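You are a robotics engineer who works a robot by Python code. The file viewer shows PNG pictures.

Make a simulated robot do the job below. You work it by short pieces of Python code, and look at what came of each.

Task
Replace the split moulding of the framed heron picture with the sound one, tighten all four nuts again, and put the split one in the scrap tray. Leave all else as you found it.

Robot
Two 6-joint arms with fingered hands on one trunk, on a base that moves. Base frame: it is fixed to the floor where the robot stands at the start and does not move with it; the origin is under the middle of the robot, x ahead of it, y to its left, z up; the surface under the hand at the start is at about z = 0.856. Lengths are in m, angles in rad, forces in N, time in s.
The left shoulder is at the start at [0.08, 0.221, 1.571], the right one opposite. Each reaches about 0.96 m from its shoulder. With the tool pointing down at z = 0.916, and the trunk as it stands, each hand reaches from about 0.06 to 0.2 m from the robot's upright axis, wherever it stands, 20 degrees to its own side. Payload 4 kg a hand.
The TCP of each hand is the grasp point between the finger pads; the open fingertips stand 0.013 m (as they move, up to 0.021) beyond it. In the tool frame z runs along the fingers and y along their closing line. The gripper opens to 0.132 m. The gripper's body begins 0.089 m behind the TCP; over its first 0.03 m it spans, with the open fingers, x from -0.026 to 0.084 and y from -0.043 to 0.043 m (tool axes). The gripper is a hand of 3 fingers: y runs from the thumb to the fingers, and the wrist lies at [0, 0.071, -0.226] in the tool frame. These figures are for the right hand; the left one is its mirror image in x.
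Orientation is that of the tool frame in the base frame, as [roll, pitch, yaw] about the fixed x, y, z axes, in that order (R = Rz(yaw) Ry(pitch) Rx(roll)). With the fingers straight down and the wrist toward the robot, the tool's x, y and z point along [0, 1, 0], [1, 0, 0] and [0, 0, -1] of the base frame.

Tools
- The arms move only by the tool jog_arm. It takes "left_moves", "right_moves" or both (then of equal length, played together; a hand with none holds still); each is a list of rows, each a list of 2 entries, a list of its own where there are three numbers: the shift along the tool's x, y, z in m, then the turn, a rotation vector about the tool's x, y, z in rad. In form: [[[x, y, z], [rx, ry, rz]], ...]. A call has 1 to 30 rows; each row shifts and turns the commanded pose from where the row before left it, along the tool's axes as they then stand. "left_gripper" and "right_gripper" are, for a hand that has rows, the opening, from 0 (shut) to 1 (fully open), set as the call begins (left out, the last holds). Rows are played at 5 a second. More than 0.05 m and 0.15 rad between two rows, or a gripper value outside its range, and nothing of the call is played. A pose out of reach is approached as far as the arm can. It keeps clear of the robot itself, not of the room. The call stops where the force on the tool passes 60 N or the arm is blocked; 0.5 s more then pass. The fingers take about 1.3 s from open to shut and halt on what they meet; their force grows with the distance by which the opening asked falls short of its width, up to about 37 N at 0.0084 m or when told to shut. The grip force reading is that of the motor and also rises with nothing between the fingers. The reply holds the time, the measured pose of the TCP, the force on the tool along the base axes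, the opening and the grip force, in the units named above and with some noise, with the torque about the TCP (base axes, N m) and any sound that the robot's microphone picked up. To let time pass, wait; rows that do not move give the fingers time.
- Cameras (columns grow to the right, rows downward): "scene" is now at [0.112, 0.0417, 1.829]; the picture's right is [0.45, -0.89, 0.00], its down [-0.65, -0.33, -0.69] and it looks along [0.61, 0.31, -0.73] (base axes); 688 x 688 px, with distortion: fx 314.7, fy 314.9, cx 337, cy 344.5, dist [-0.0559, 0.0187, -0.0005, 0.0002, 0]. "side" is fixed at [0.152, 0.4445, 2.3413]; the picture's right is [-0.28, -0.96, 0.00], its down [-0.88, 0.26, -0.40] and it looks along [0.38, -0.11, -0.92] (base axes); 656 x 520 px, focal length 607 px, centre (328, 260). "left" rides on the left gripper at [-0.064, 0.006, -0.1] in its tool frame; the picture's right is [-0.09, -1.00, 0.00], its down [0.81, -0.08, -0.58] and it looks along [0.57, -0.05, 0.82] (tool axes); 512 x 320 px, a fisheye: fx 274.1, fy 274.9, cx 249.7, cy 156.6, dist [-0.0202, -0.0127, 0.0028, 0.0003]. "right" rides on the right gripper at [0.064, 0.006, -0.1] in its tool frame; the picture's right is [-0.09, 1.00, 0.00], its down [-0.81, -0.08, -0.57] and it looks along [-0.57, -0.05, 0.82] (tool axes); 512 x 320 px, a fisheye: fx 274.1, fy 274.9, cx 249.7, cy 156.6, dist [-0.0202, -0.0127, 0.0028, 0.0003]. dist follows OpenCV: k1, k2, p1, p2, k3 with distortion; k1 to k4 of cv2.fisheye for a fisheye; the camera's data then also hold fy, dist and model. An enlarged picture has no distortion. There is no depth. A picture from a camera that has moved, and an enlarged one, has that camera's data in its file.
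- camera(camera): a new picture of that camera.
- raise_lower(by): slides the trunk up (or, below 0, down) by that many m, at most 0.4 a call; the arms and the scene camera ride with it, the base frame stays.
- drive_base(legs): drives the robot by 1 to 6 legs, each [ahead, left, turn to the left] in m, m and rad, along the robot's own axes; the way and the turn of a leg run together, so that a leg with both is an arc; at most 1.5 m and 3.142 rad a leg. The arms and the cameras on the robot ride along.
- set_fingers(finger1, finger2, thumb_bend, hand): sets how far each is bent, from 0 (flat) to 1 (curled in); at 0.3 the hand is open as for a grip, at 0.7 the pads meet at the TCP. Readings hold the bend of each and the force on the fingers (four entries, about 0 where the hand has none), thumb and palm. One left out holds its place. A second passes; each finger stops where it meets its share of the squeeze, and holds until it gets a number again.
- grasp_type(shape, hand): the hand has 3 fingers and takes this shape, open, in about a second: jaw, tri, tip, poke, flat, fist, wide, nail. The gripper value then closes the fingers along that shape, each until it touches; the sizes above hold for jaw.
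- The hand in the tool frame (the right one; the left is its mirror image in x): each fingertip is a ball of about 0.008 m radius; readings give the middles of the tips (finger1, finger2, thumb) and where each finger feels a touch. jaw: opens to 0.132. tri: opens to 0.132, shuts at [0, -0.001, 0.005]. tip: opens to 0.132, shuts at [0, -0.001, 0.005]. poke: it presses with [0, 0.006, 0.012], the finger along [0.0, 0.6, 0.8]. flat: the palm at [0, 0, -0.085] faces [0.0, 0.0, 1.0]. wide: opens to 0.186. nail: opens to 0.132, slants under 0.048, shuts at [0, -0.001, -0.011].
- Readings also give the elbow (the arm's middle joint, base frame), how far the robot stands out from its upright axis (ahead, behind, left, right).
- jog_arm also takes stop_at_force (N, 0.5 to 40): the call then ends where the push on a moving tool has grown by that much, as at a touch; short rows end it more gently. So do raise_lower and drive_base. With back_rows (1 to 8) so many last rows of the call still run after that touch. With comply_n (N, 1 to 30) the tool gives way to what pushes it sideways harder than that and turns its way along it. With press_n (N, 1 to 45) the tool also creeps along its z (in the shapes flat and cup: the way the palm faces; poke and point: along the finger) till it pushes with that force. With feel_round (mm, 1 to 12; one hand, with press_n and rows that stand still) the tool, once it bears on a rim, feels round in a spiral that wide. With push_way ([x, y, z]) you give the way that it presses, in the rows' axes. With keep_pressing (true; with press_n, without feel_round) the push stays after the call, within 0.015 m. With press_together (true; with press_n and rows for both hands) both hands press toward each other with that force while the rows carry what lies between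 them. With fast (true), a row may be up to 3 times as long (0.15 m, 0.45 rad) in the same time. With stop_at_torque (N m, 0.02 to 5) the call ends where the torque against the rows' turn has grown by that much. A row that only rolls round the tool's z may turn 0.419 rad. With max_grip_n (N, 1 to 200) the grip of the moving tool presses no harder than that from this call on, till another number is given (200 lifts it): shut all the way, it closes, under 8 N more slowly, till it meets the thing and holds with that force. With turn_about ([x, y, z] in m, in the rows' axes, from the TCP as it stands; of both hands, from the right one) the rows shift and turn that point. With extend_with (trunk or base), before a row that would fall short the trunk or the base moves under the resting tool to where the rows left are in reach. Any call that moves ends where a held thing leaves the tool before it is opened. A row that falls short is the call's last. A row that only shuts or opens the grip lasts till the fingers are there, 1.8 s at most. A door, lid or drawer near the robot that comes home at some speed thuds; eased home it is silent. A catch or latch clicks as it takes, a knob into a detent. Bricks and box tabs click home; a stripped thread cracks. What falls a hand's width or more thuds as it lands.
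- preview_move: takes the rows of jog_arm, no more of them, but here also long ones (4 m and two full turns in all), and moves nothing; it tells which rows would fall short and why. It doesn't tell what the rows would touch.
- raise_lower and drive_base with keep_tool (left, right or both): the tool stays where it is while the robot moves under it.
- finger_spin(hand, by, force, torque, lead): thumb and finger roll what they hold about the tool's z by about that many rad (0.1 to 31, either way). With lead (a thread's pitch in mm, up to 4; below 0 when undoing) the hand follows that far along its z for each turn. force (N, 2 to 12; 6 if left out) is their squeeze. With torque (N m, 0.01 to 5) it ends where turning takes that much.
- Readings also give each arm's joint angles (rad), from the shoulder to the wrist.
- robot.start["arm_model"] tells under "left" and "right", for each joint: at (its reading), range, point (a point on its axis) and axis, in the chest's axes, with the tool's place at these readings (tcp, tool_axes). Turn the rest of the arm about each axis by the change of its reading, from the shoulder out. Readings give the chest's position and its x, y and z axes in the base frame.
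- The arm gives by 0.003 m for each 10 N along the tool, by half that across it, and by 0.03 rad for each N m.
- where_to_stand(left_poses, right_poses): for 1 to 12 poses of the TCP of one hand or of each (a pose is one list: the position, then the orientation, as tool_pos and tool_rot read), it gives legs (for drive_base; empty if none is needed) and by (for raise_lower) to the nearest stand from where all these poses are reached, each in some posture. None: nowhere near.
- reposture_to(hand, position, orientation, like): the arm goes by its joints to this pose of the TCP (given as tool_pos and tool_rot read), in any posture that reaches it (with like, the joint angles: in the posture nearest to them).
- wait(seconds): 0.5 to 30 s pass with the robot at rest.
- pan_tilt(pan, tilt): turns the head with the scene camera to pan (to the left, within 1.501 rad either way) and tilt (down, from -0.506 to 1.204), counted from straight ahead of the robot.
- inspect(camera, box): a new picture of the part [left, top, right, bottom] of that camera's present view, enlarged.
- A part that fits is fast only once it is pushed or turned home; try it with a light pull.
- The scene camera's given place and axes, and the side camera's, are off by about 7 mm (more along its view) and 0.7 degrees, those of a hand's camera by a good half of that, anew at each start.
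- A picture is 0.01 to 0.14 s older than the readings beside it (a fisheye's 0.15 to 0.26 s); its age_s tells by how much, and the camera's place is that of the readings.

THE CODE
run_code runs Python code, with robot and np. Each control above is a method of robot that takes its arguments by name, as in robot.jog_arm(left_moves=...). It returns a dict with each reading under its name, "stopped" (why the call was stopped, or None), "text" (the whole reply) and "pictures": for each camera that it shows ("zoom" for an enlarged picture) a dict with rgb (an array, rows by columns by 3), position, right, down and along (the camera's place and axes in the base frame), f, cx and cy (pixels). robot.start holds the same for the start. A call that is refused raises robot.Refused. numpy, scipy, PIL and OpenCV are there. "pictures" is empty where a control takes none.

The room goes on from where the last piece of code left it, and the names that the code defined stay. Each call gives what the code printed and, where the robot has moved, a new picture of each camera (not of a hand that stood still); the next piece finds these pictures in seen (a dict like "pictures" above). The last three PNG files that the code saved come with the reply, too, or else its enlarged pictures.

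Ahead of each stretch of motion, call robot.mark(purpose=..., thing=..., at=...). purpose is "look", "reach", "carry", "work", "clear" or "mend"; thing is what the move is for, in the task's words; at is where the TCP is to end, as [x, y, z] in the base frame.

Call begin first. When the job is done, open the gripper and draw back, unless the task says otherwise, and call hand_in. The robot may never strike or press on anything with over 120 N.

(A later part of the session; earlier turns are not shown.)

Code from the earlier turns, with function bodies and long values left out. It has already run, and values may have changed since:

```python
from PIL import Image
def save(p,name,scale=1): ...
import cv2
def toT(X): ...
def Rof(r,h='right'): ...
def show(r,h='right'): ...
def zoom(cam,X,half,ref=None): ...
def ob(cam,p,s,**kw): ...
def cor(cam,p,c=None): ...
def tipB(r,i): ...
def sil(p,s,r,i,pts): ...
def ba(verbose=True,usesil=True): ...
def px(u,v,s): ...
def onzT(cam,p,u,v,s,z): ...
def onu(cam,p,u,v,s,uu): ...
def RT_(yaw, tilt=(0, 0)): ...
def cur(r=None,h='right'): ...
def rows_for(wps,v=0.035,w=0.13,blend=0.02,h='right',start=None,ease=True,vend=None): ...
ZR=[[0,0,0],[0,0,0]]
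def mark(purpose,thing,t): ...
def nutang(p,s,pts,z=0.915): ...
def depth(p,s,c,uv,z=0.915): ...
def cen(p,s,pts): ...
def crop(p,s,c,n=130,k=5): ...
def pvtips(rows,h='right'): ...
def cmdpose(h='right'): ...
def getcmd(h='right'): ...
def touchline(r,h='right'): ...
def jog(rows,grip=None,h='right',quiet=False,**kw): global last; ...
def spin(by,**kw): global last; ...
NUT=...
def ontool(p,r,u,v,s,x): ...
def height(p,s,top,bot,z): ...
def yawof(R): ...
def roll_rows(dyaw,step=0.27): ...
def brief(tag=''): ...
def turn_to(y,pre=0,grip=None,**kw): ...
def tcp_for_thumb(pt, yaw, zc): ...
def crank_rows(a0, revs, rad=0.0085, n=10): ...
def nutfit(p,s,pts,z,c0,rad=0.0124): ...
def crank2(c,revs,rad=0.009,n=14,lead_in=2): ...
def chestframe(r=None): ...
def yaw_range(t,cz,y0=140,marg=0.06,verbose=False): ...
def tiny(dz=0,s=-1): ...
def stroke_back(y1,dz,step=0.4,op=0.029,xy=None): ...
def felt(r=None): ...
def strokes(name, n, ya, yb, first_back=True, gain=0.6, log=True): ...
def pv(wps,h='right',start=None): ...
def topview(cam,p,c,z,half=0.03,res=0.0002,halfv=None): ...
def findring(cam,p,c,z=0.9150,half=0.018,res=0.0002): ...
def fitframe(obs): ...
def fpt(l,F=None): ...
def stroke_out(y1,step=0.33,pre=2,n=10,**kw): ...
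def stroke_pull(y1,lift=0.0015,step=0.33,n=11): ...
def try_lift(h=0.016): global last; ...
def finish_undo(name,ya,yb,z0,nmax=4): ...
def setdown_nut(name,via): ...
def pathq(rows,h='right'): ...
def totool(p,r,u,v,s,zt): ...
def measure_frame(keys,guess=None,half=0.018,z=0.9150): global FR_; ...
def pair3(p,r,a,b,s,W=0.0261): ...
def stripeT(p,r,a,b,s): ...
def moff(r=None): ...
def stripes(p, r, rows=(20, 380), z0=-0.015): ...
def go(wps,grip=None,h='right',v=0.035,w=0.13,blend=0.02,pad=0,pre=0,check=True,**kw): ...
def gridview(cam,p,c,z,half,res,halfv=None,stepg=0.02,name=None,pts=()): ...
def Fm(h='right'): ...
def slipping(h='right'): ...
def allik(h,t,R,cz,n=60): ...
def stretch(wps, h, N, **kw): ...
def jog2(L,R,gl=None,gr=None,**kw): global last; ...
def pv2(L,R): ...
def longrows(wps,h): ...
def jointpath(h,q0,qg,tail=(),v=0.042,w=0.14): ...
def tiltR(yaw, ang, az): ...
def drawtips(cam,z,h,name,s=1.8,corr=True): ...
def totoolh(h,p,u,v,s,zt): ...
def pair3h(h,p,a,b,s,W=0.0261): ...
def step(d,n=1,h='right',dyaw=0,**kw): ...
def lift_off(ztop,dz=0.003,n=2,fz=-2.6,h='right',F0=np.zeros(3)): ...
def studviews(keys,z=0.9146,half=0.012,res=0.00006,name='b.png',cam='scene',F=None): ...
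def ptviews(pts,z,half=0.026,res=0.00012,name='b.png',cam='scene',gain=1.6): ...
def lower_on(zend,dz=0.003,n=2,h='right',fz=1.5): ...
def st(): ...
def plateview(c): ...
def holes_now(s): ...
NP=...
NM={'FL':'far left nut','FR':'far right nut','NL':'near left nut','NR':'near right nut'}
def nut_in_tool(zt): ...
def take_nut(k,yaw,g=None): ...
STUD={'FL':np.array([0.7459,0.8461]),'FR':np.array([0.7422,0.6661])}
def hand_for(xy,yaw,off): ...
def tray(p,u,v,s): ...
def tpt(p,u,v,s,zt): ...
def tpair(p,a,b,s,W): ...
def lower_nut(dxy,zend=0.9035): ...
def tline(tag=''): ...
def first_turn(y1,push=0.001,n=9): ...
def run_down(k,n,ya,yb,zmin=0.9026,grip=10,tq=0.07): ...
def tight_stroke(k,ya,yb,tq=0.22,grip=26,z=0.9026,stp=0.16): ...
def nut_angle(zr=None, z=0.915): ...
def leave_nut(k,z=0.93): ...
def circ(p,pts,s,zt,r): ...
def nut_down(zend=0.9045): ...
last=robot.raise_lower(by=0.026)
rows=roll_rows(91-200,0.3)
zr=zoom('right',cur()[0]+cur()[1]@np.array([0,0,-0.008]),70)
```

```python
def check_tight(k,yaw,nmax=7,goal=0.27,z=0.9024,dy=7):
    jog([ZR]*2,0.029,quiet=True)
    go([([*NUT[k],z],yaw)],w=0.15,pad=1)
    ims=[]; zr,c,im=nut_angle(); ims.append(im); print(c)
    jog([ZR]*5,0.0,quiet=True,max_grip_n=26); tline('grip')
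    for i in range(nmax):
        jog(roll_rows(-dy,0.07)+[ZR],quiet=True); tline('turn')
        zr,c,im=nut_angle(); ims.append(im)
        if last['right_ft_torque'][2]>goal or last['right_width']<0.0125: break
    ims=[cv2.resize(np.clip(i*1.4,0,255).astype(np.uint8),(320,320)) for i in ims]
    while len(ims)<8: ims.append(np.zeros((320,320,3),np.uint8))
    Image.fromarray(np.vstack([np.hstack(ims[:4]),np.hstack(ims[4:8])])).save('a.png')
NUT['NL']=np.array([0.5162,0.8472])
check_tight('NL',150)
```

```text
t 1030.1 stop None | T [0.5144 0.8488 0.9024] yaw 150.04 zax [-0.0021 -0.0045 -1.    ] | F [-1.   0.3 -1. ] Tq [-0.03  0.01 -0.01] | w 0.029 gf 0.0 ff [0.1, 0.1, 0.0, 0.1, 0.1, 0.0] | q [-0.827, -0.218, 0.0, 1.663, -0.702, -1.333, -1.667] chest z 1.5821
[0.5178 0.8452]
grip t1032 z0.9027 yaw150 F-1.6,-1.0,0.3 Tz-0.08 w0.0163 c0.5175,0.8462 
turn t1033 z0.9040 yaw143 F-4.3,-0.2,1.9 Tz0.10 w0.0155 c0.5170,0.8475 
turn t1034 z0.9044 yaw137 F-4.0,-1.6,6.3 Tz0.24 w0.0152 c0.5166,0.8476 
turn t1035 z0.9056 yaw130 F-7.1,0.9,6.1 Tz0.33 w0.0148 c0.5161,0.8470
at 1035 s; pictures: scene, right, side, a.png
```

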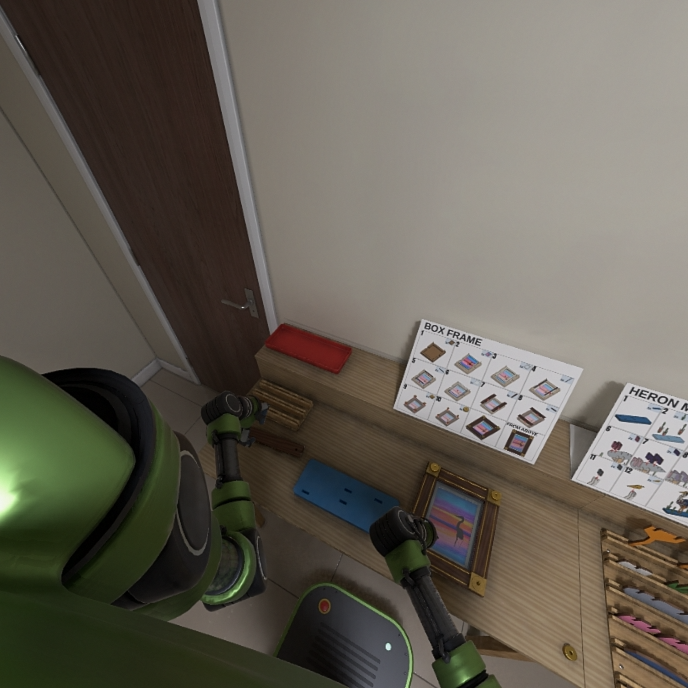

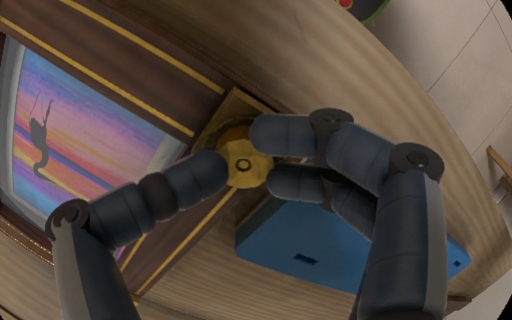

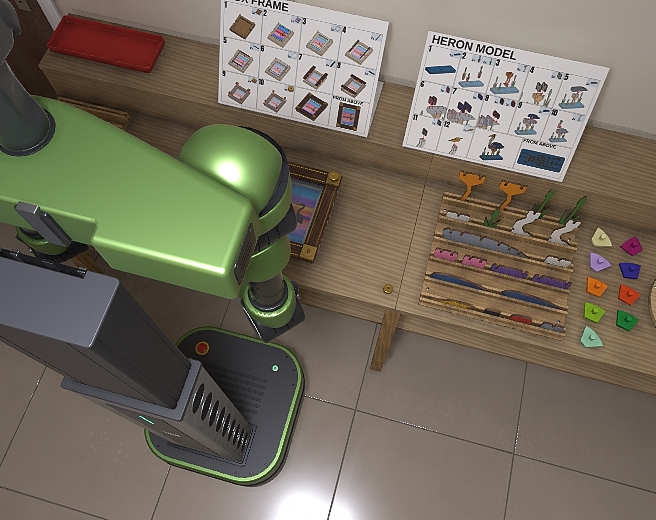

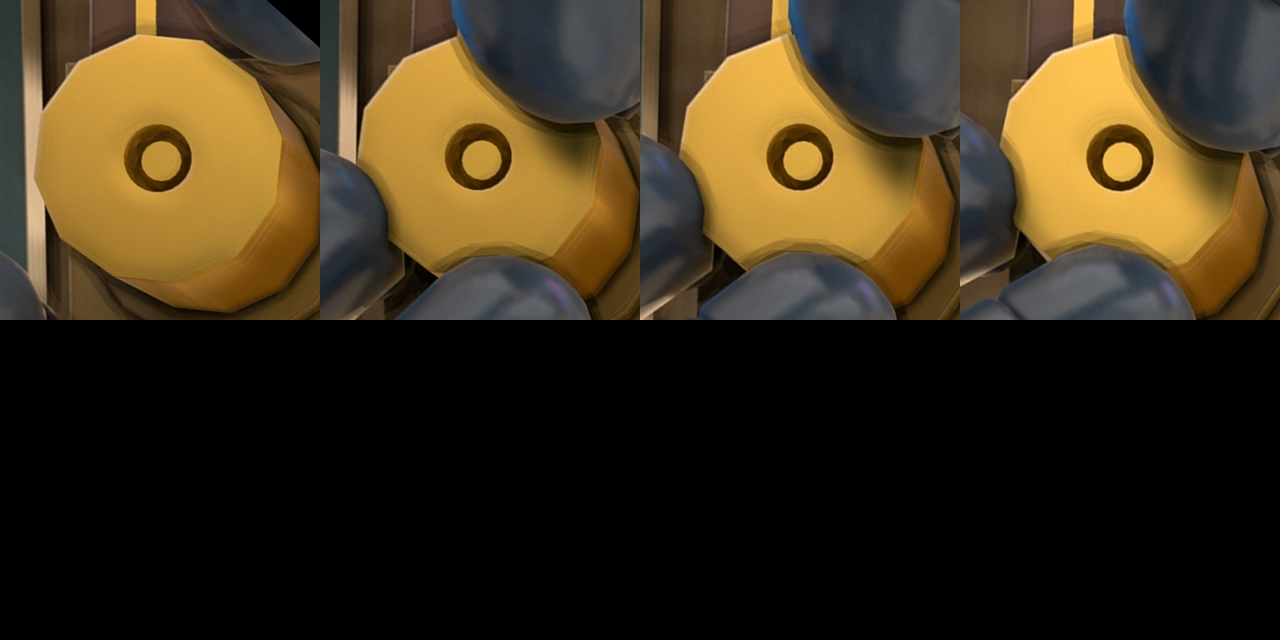

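```python
t=leave_nut('NL'); g=NP['NR']
mark('reach',NM['NR'],[*g,0.849])
go([([t[0],t[1],0.94],None,0.022),([0.53,0.60,0.945],105),([0.495,0.465,0.925],98),([*g,0.895],98,0.025),([*g,0.872],98,0.018)],grip=0.035,blend=0.02,v=0.042,w=0.14,pad=2)
o,sc,zr=nut_in_tool(0.862); print(o,sc,toT(cur()[0]))
studviews(['FL','FR','NL','NR'])
```

```text
t 1040.2 stop None | T [0.4758 0.4451 0.8726] yaw 98.00 zax [-0.0025  0.0033 -1.    ] | F [-0.7 -0.2  0.4] Tq [ 0.02  0.04 -0.01] | w 0.0346 gf 0.1 ff [0.1, 0.0, 0.0, 0.0, 0.0, 0.0] | q [0.634, -0.269, 0.0, 1.618, -0.613, -0.916, -2.079] chest z 1.5835
[0.478  0.4445] 0.78 [0.4758 0.4451 0.8726]
FL [0.7453 0.8409]
FR [0.7384 0.6611]
NL [0.5155 0.8497]
NR [0.5086 0.6699]
at 1040 s; pictures: scene, right, side, b.png
```

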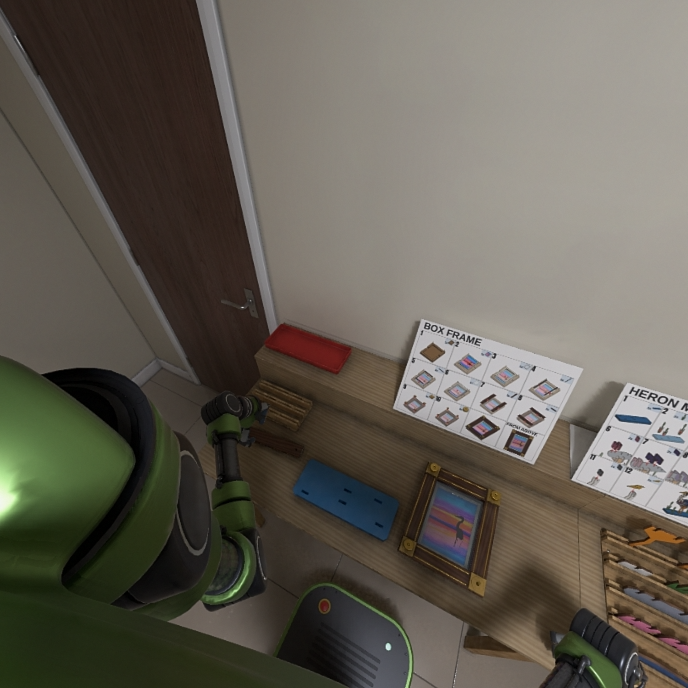

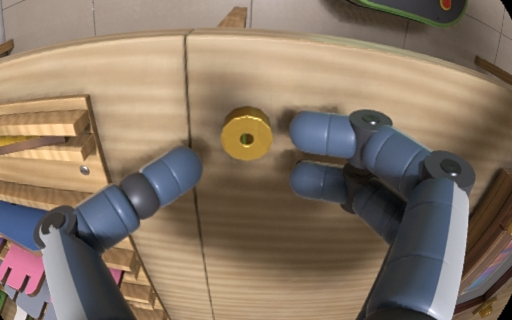

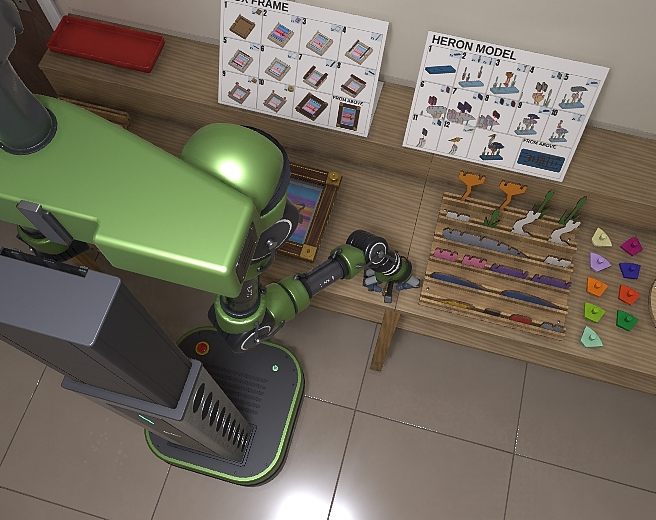

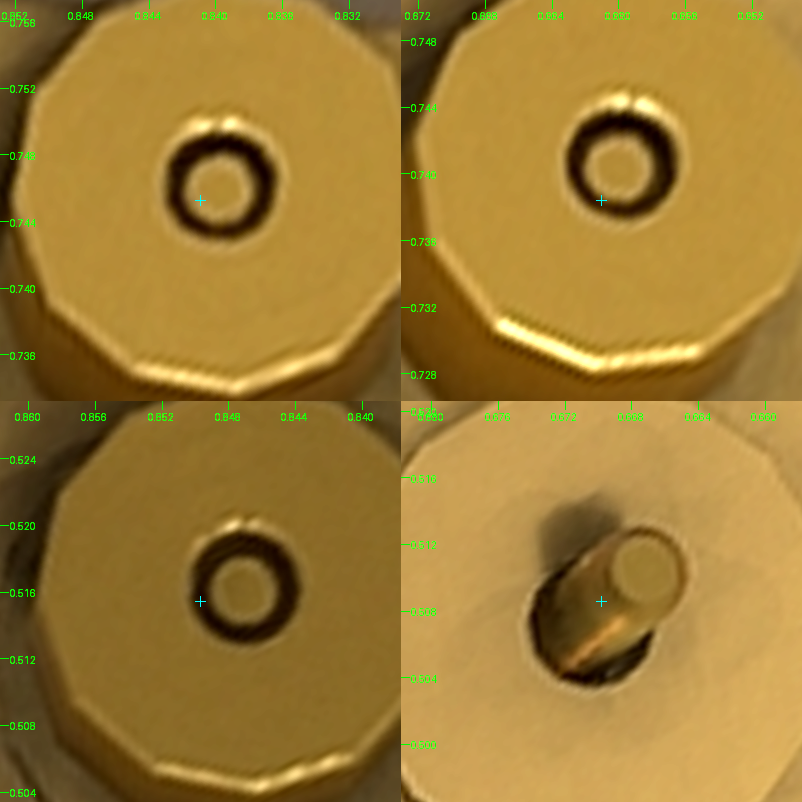

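```python
FR_,e=fitframe({'FL':np.array([0.7458,0.8398]),'FR':np.array([0.7403,0.660]),'NL':np.array([0.5161,0.8471]),'NR':np.array([0.5104,0.6672])}); print(FR_,e)
take_nut('NR',98,np.array([0.4808,0.4447]))
STUD['NR']=np.array([0.5104,0.6672])+[0.0015,0]
c=hand_for(STUD['NR'],168,(0,-0.0008)); print(c)
mark('carry',NM['NR'],[*c,0.904])
t=toT(getcmd()[0])
wps=[([t[0]+0.012,t[1]+0.006,0.895],98,0.022),([0.54,0.56,0.945],112),([c[0]+0.012,c[1]-0.008,0.95],160),([*c,0.944],168,0.01)]
go(wps,blend=0.025,v=0.04,w=0.14,pad=2)
P,Q=cur(); zr=zoom('right',P+Q@np.array([0,0,0.005]),60); save(zr,'a.png',2)
```

```text
[ 0.6281  0.7535 -0.0314] 0.00011732111432538606
t 1041.8 stop None | T [0.4809 0.4441 0.8476] yaw 98.06 zax [-0.0018 -0.0019 -1.    ] | F [-0.3  0.3  3.4] Tq [-0.05 -0.04  0.  ] | w 0.0348 gf 0.0 ff [0.0, 0.0, 0.0, 0.0, 2.7, 0.0] | q [0.628, -0.237, 0.0, 1.511, -0.653, -0.859, -2.014] chest z 1.5835
   tips [[0.0119, 0.0248, -0.0107], [-0.012, 0.025, -0.0112], [0.0, -0.0263, -0.0134]] touch [None, None, [-0.0011, -0.0252, -0.0022]]
t 1044.0 stop None | T [0.481  0.4439 0.8473] yaw 98.06 zax [-0.0023  0.0023 -1.    ] | F [ 0.5 -0.8  2.3] Tq [ 0.02 -0.02 -0.01] | w 0.0179 gf 7.4 ff [2.9, 2.7, 0.0, 0.0, 6.6, 0.0] | q [0.63, -0.236, 0.0, 1.51, -0.649, -0.859, -2.019] chest z 1.5835
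   tips [[0.0117, 0.016, -0.011], [-0.012, 0.0162, -0.0108], [0.0003, -0.0181, -0.0136]] touch [[0.0073, 0.0103, -0.0084], [-0.0073, 0.0097, -0.0077], [0.0002, -0.0117, -0.0108]]
felt (array([0.4805, 0.4428]), array([ 0.0007, -0.001 ]))
[0.5111 0.6674]
t 1047.3 stop None | T [0.5106 0.6649 0.9447] yaw 167.80 zax [ 0.0025 -0.0005 -1.    ] | F [ 0.2  0.3 -1. ] Tq [0.01 0.03 0.03] | w 0.0177 gf 6.0 ff [2.6, 2.4, 0.1, 0.0, 4.4, 0.0] | q [-0.056, -0.518, 0.0, 1.998, -0.232, -0.81, -2.777] chest z 1.5831
   tips [[0.0117, 0.016, -0.011], [-0.0112, 0.0155, -0.0115], [-0.0002, -0.0186, -0.0126]] touch [[0.0064, 0.0107, -0.0081], [-0.0076, 0.0113, -0.0077], [0.0015, -0.0108, -0.0118]]
at 1047 s; pictures: scene, right, side, a.png
```

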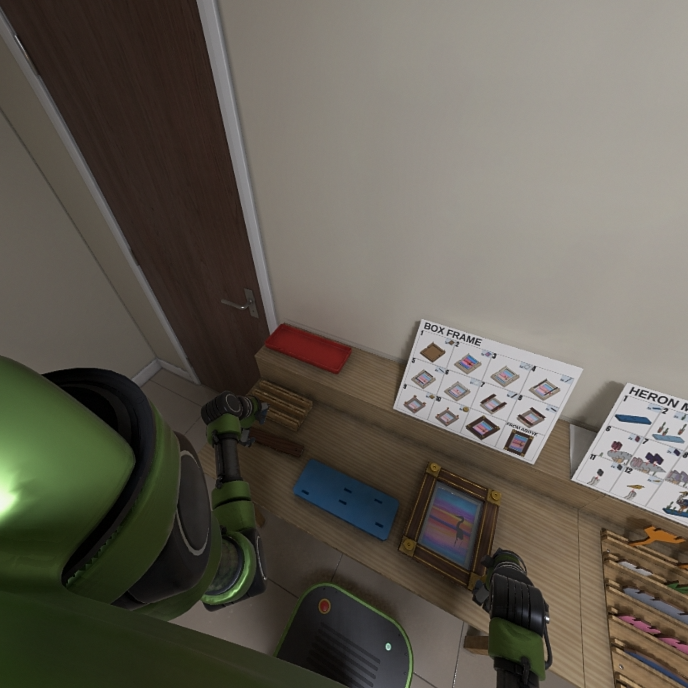

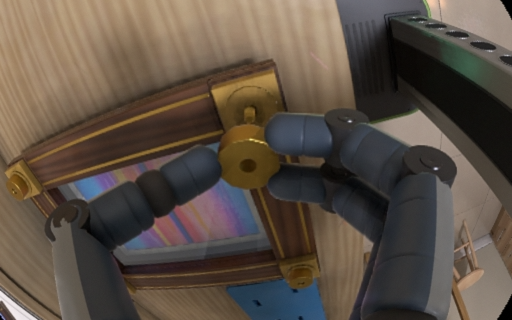

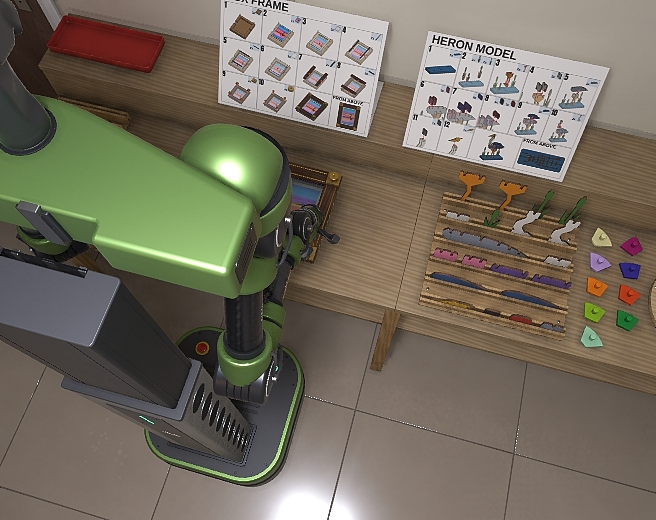

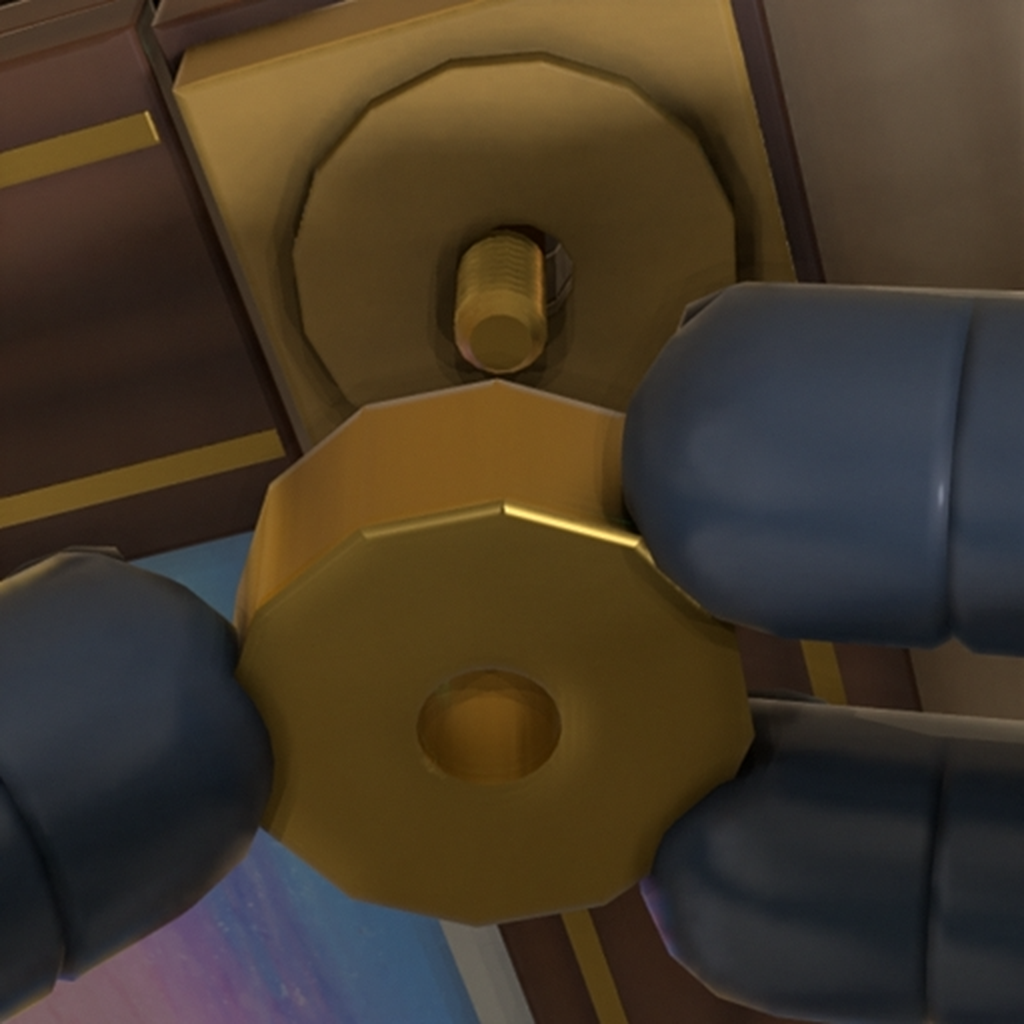

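```python
b=tpair(zr,(294,262),(735,245),2,0.030); print('boss',b)
zs=0.5*(b[2]+0.0021-0.0106)+0.5*(toT(P)[2]-0.9146); print(zs)
print('size',tpair(zr,(237,672),(753,733),2,0.0248),tpair(zr,(505,503),(483,926),2,0.0248))
s_=tpt(zr,500,343,2,zs); print('stud',s_,'top',tpt(zr,489,727,2,-0.0147))
nb,e=circ(zr,[(498,379),(364,405),(271,485),(236,610)],2,-0.0027,0.0124); print(nb,e)
d=s_[:2]-nb; print(d)
zr=lower_nut(d); save(zr,'a.png',1.6)
```

```text
boss [-0.001   0.0011  0.0409]
0.03125249059004649
size [ 0.001   0.0004 -0.0139] [ 0.0005  0.0001 -0.0151]
stud [-0.0028 -0.      0.0313] top [ 0.0002 -0.0001 -0.0147]
[ 0.     -0.0009] 0.00021047494737284553
[-0.0028  0.0008]
t 1048.9 stop None | T [0.5106 0.6701 0.9144] yaw 168.32 zax [ 0.0027  0.0005 -1.    ] | F [-0.3 -0.2 -0.9] Tq [ 0.05  0.02 -0.01] | w 0.0177 gf 5.8 ff [2.5, 2.4, 0.0, 0.1, 4.3, 0.2] | q [-0.077, -0.497, 0.0, 1.901, -0.264, -0.738, -2.73] chest z 1.5831
   tips [[0.0117, 0.016, -0.011], [-0.0112, 0.0155, -0.0115], [-0.0002, -0.0186, -0.0126]] touch [[0.0069, 0.0102, -0.0077], [-0.0079, 0.0097, -0.0081], [0.002, -0.011, -0.0123]]
t 1050.5 stop stopped in row 6 (right hand): the force on the tool changed by as much as was asked; the commanded pose now lies on the row's line, as far along as the tool got | T [0.5101 0.6706 0.9119] yaw 168.32 zax [ 0.0014 -0.0013 -1.    ] | F [ 0.8 -0.5  0.2] Tq [-0.03  0.01  0.02] | w 0.0158 gf 5.6 ff [2.8, 2.1, 0.0, 0.1, 4.5, 0.0] | q [-0.08, -0.496, 0.0, 1.885, -0.271, -0.726, -2.719] chest z 1.5831
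   tips [[0.0117, 0.016, -0.011], [-0.0119, 0.0136, -0.0106], [0.0003, -0.0162, -0.0122]] touch [[0.0074, 0.0109, -0.0038], [-0.0076, 0.0089, -0.0057], [0.0012, -0.0109, -0.0122]]
   >> ["stopped in row 6 (right hand): the force on the tool changed by as much as was asked; the commanded pose now lies on the row's line, as far along as the tool got"]
[0.5106 0.6703 0.9105] (array([0.5103, 0.668 ]), array([ 0.0025, -0.0007]))
at 1050 s; pictures: scene, right, side, a.png
```

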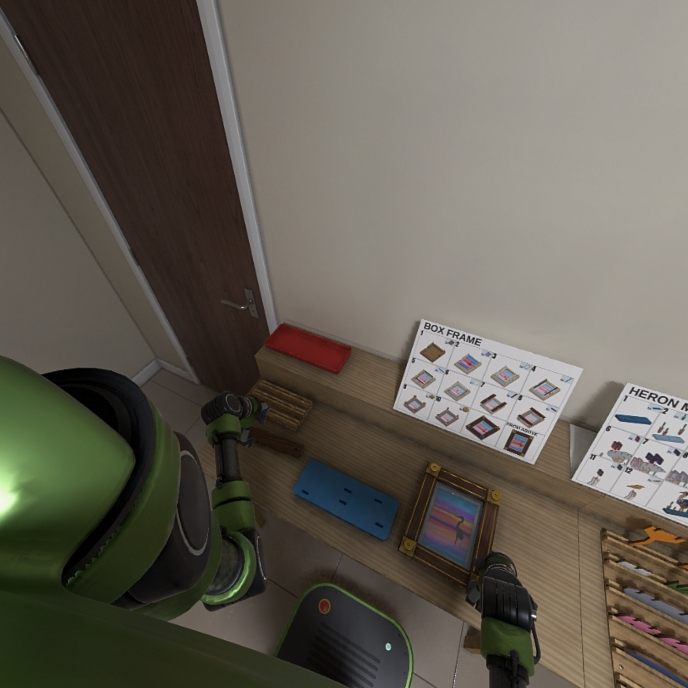

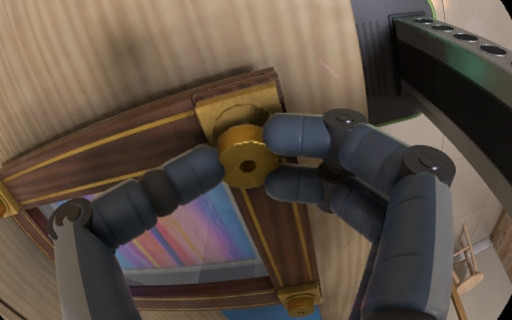

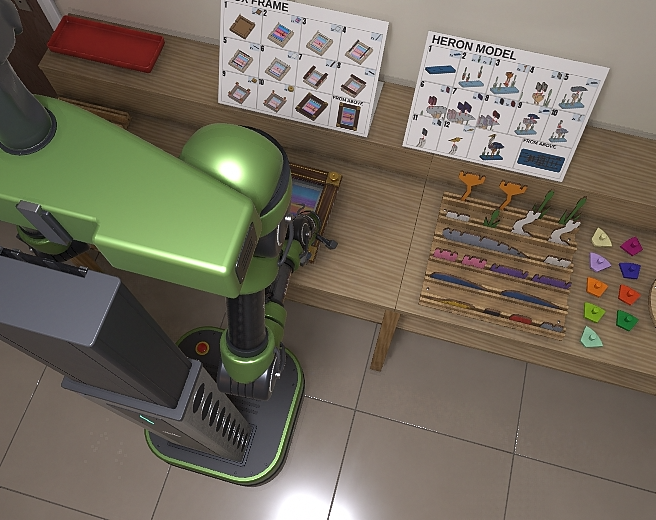

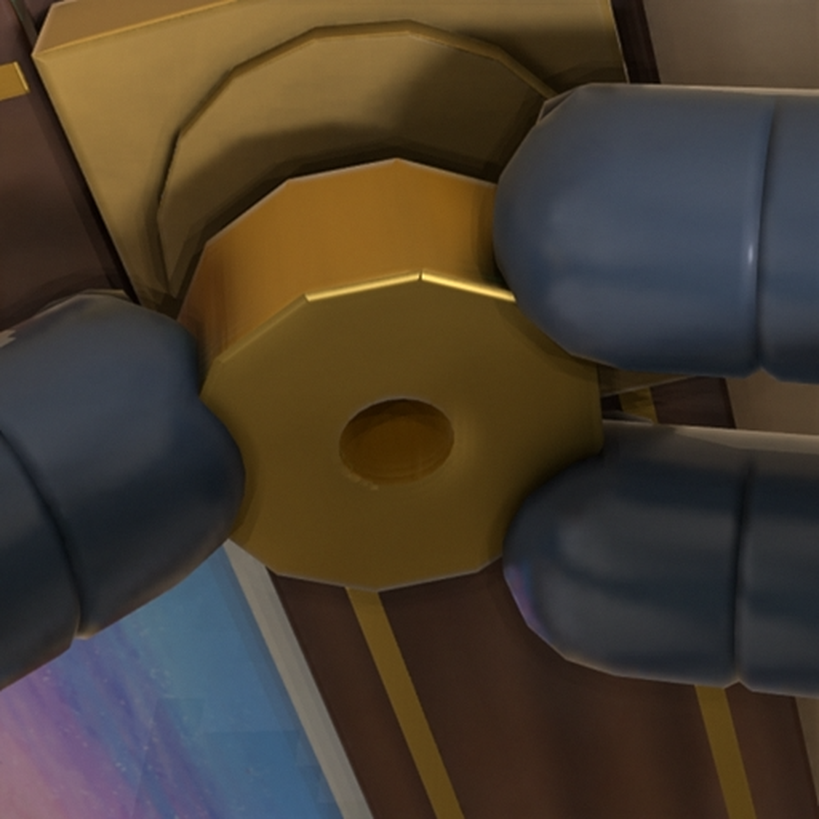

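```python
for zt in (0.006,0.007,0.008): print(zt,circ(zr,[(408,31),(318,36),(232,76),(178,136),(160,220),(492,56),(548,98)],1.6,zt,0.015))
nb,e=circ(zr,[(398,158),(290,180),(208,245),(180,320)],1.6,-0.003,0.0124); print('nut bottom',nb,e)
bc=circ(zr,[(408,31),(318,36),(232,76),(178,136),(160,220),(492,56),(548,98)],1.6,0.0075,0.015)[0]
d=bc+[-0.0003,-0.0008]-nb; print(d, tpt(zr,396,442,1.6,-0.0147))
```

```text
0.006 (array([ 0.0019, -0.0013]), np.float64(0.00011980350158009682))
0.007 (array([ 0.0015, -0.0014]), np.float64(0.00012449286558471537))
0.008 (array([ 0.001 , -0.0015]), np.float64(0.00013642750909474005))
nut bottom [-0.0001 -0.0016] 0.0002435377078724224
[ 0.0011 -0.0007] [-0.0004 -0.0003 -0.0147]
at 1050 s; pictures: none, as the robot has not moved
```

```python
R=getcmd()[1]
step(toT(R@np.array([0.0012,-0.0009,-0.001])),1)
zr=nut_down(); save(zr,'a.png',1.6); print(toT(getcmd()[0]))
```

```text
T [0.51   0.669  0.9124] Fm [-0.3  0.4 -0.4] Tq [0.   0.01 0.01] w 0.0159 ff [2.7, 2.2, 4.5] touch yz [[0.0108, -0.0038], [0.0089, -0.0059], [-0.0113, -0.0122]] 
T [0.5103 0.6684 0.9102] Fm [ 0.3  0.2 -0.3] Tq [-0.01  0.03  0.02] w 0.0159 ff [2.6, 2.1, 4.3] touch yz [[0.0108, -0.004], [0.0089, -0.0067], [-0.011, -0.012]] 
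T [0.5109 0.669  0.9087] Fm [ 0.3  0.2 -0. ] Tq [-0.    0.02  0.01] w 0.0159 ff [2.7, 2.2, 4.5] touch yz [[0.0111, -0.0044], [0.0088, -0.0068], [-0.0101, -0.012]] 
T [0.5103 0.6677 0.9072] Fm [ 0.2  0.2 -0.6] Tq [-0.01 -0.02 -0.03] w 0.0159 ff [2.6, 2.2, 4.4] touch yz [[0.0112, -0.0042], [0.0082, -0.0058], [-0.0113, -0.0119]] 
T [0.5106 0.6676 0.907 ] Fm [ 0.8 -0.5  0.8] Tq [ 0.    0.01 -0.01] w 0.0158 ff [3.3, 2.1, 4.9] touch yz [[0.011, -0.0073], [0.0085, -0.0082], [-0.0106, -0.0123]] 
[0.5112 0.6689 0.9045]
at 1054 s; pictures: scene, right, side, a.png
```

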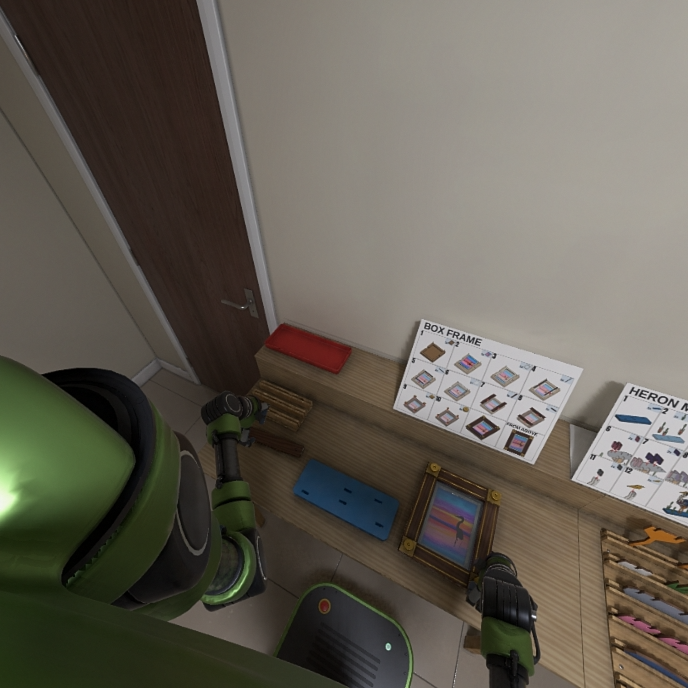

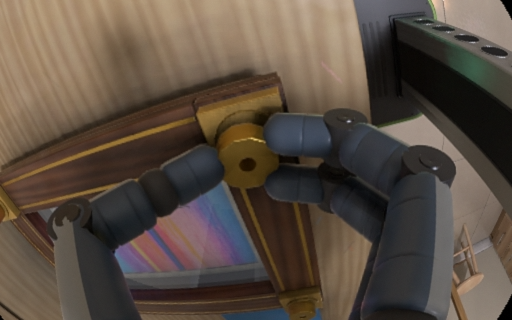

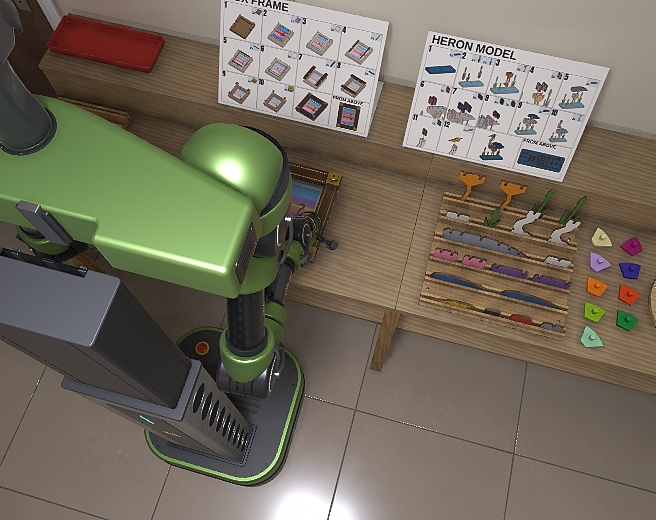

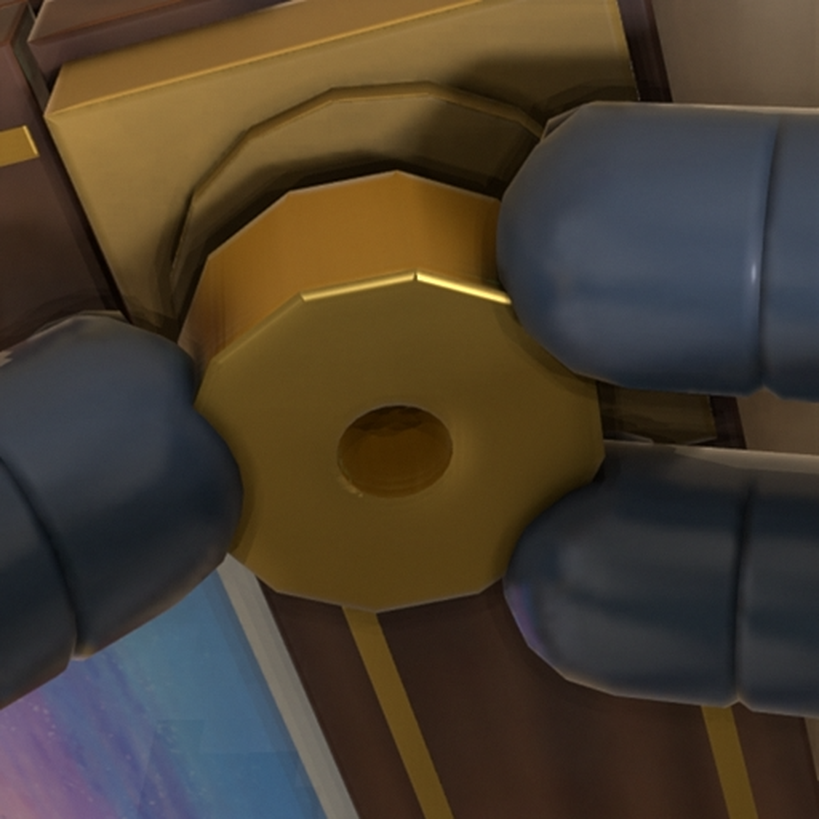

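```python
NUT['NR']=np.array([0.511,0.6675])
mark('work',NM['NR'],[*NUT['NR'],0.9025])
rows=roll_rows(57-168,0.3); print(pathq(rows)[:,6:].round(3).T, robot.preview_move(right_moves=rows)['text'][:60])
first_turn(57,push=0.0015)
zr=zoom('right',cur()[0]+cur()[1]@np.array([0,0,-0.008]),60); save(zr,'a.png',1.2)
stroke_back(169,0.9038-toT(getcmd()[0])[2],xy=NUT['NR'])
zr=zoom('right',cur()[0]+cur()[1]@np.array([0,0,-0.008]),60); save(zr,'b.png',1.2)
```

```text
[[0.    0.    0.    0.    0.    0.    0.    0.   ]
 [0.533 0.712 0.753 0.628 0.442 0.277 0.135 0.074]] every row is in reach
right fingertips at the last pose, as 
 t1056 z0.9040 yaw57 F0.6,-1.4,0.1 Tz0.02 w0.0153 c0.5083,0.6675
at 1059 s; pictures: scene, right, side, a.png, b.png
```

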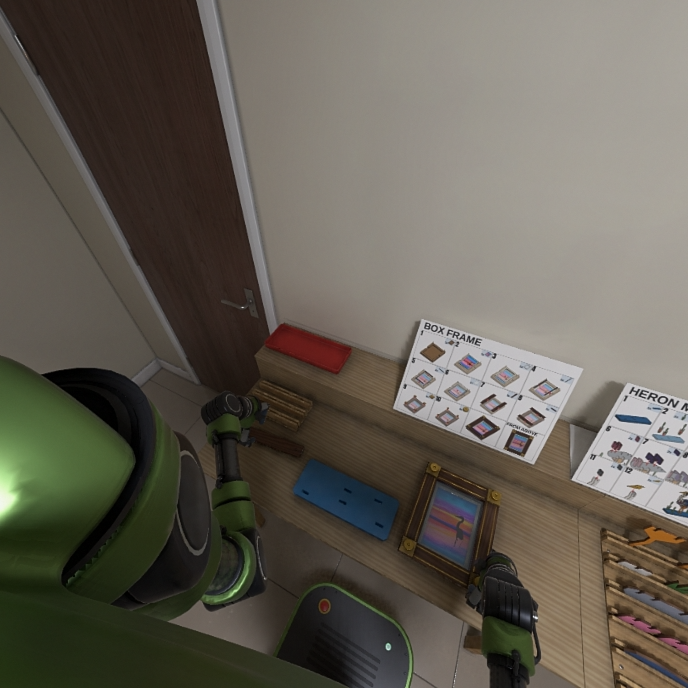

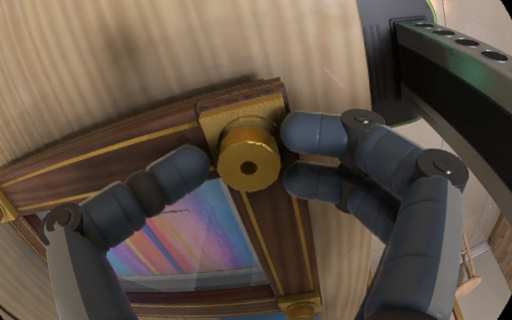

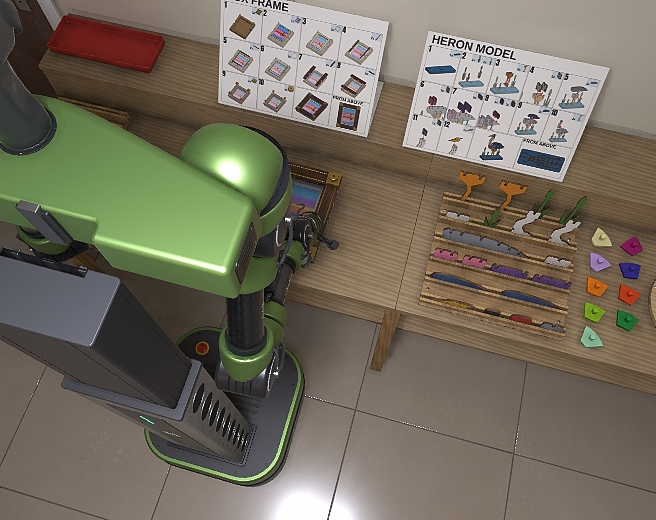

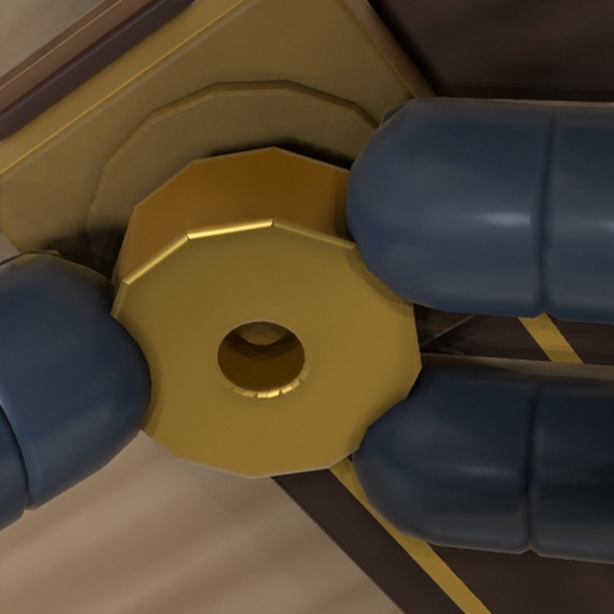

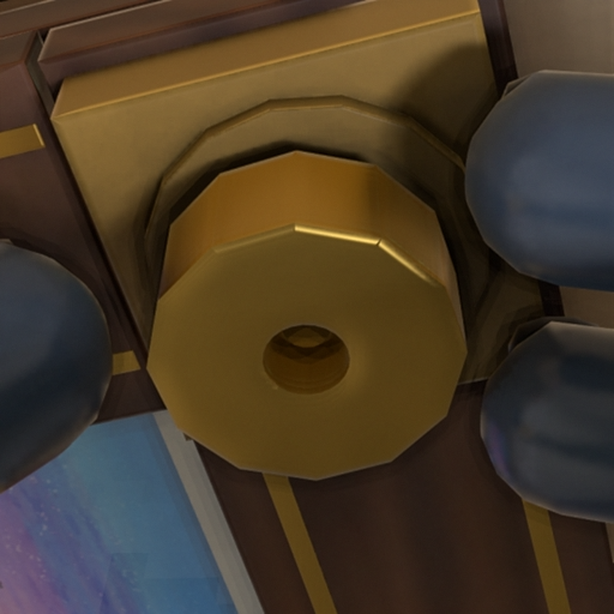

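```python
NUT['NR']=np.array([0.5103,0.6675])
stroke_out(57); tline()
done=run_down('NR',6,169,57,tq=0.1)
zr=zoom('right',cur()[0]+cur()[1]@np.array([0,0,-0.008]),60); save(zr,'a.png',1.2)
```

```text
t1061 z0.9036 yaw57 F-2.8,2.6,-1.0 Tz0.04 w0.0152 c0.5085,0.6686 
 t1066 z0.9023 yaw57 F-2.1,0.4,0.1 Tz0.00 w0.0140 c0.5119,0.6627 
 t1071 z0.9031 yaw57 F7.2,0.6,-0.4 Tz0.03 w0.0156 c0.5064,0.6648 
 t1076 z0.9022 yaw57 F5.0,-1.5,-0.3 Tz0.05 w0.0154 c0.5060,0.6659 
 t1082 z0.9019 yaw57 F-3.3,-4.0,0.2 Tz0.05 w0.0164 c0.5064,0.6666 
 t1086 z0.9018 yaw57 F-2.0,-0.4,0.6 Tz0.04 w0.0169 c0.5057,0.6656 
 t1091 z0.9016 yaw57 F-3.3,-0.9,0.8 Tz0.02 w0.0168 c0.5065,0.6653
at 1091 s; pictures: scene, right, side, a.png
```

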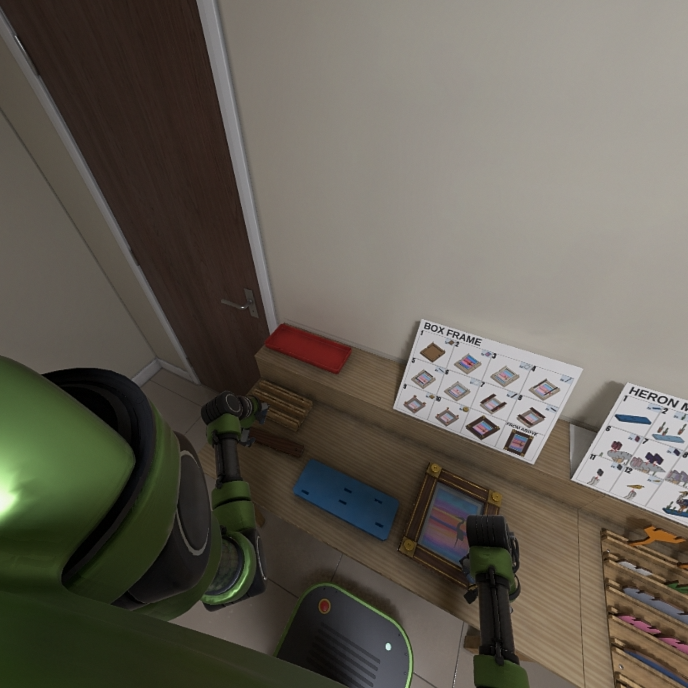

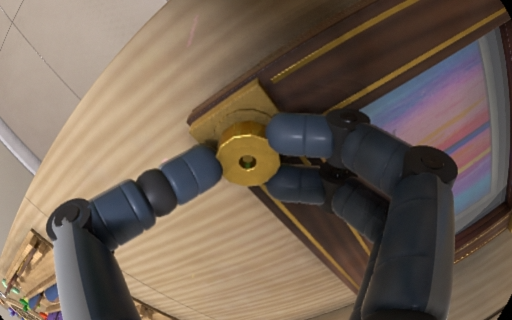

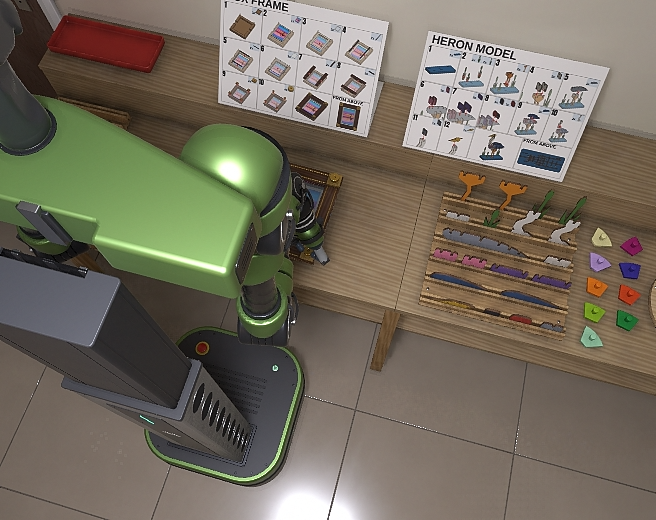

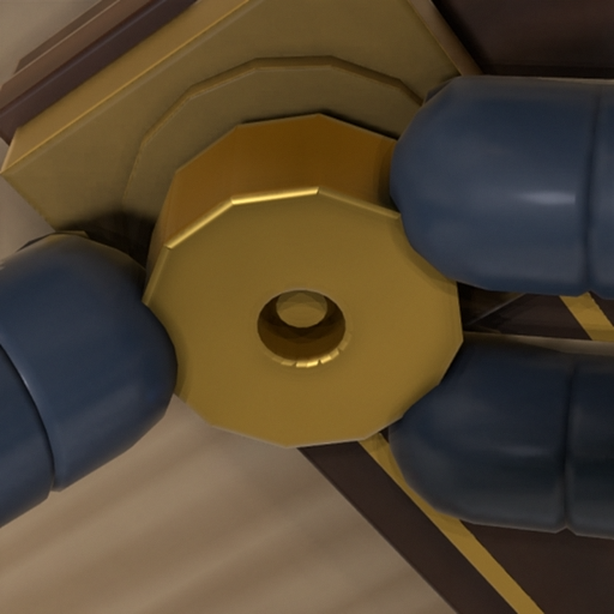

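```python
NUT['NR']=np.array([0.5088,0.666])
done=run_down('NR',7,169,57,tq=0.1)
zr=zoom('right',cur()[0]+cur()[1]@np.array([0,0,-0.008]),60); save(zr,'a.png',1.2)
```

```text
t1095 z0.9024 yaw57 F-3.2,-1.7,0.0 Tz0.03 w0.0157 c0.5064,0.6662 
 t1100 z0.9021 yaw57 F-0.5,2.3,-0.6 Tz0.07 w0.0170 c0.5092,0.6638 
 t1104 z0.9018 yaw57 F3.3,2.7,0.3 Tz0.04 w0.0165 c0.5085,0.6632 
 t1110 z0.9030 yaw57 F2.1,5.7,0.1 Tz0.05 w0.0164 c0.5089,0.6619 
 t1115 z0.9025 yaw57 F6.6,0.4,0.2 Tz0.02 w0.0160 c0.5046,0.6643 
 t1120 z0.9019 yaw57 F1.6,-3.0,0.5 Tz0.02 w0.0160 c0.5058,0.6640 
 t1124 z0.9027 yaw57 F-0.2,-3.6,0.4 Tz0.10 w0.0161 c0.5052,0.6637
at 1124 s; pictures: scene, side, a.png
```

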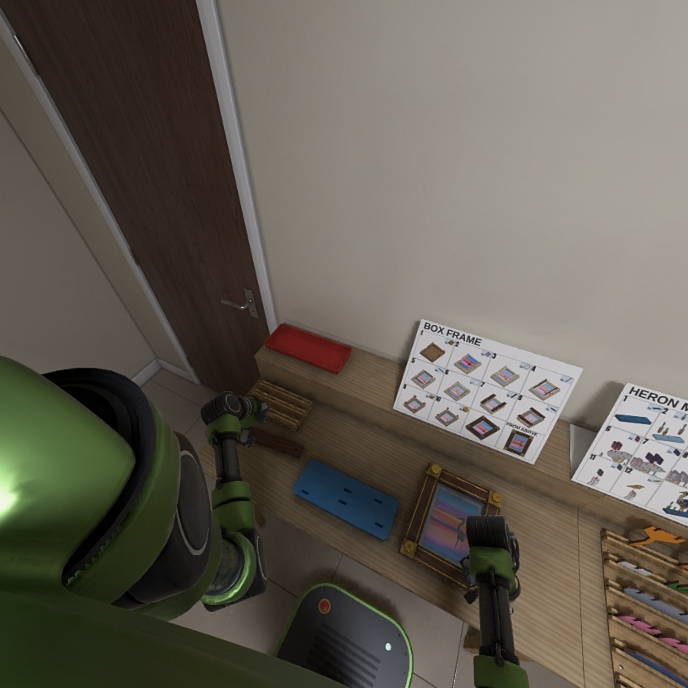

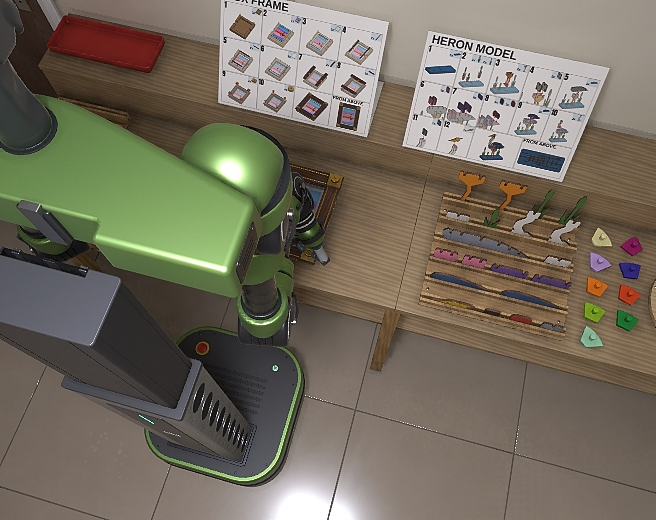

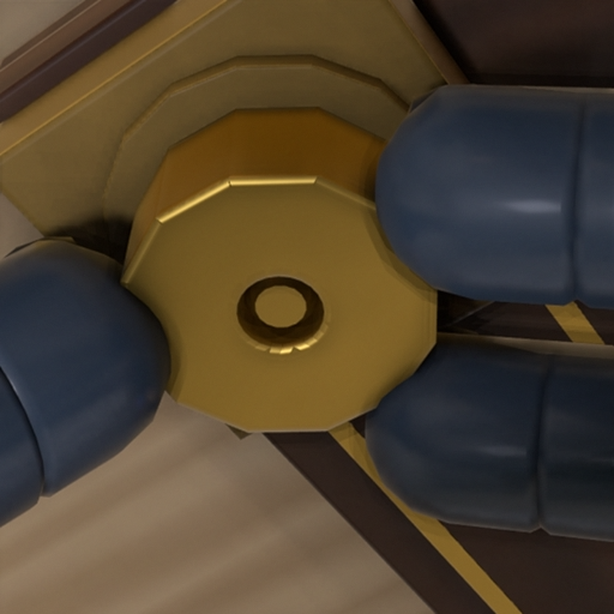

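```python
NUT['NR']=np.array([0.5073,0.6642])
def final_tight(k,ya,yb,goal=0.28,z=0.9024):
    stroke_back(ya,z-toT(getcmd()[0])[2],xy=NUT[k])
    jog([ZR]*4,0.0,quiet=True,max_grip_n=26); tline('grip'); y=ya
    while y>yb+6:
        T=last['right_ft_torque'][2]; dy=min(y-yb,30 if T<0.1 and y<ya else (14 if T<0.18 else 7))
        jog(roll_rows(-dy,0.13)+[ZR],quiet=True); y-=dy; tline('turn')
        if last['right_ft_torque'][2]>goal: return True
        if last['right_width']<0.0125: return False
    return False
ok=final_tight('NR',169,57); print(ok)
zr=zoom('right',cur()[0]+cur()[1]@np.array([0,0,-0.008]),70); save(zr,'a.png',1.2)
```

```text
grip t1128 z0.9029 yaw169 F0.3,-0.3,0.1 Tz-0.03 w0.0150 c0.5072,0.6643 
turn t1129 z0.9030 yaw155 F0.4,-1.5,2.4 Tz0.14 w0.0151 c0.5074,0.6635 
turn t1130 z0.9031 yaw141 F-0.3,0.2,0.9 Tz0.14 w0.0150 c0.5071,0.6632 
turn t1131 z0.9025 yaw127 F-0.7,1.1,1.3 Tz0.18 w0.0149 c0.5080,0.6643 
turn t1131 z0.9025 yaw120 F-2.2,-1.9,1.3 Tz0.18 w0.0149 c0.5075,0.6639 
turn t1132 z0.9026 yaw113 F-2.9,-1.9,-0.1 Tz0.25 w0.0146 c0.5072,0.6639 
turn t1133 z0.9026 yaw106 F-3.0,0.7,-1.2 Tz0.24 w0.0146 c0.5075,0.6643 
turn t1133 z0.9022 yaw99 F-4.1,1.1,1.5 Tz0.31 w0.0147 c0.5061,0.6647 
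True
at 1133 s; pictures: scene, right, side, a.png
```

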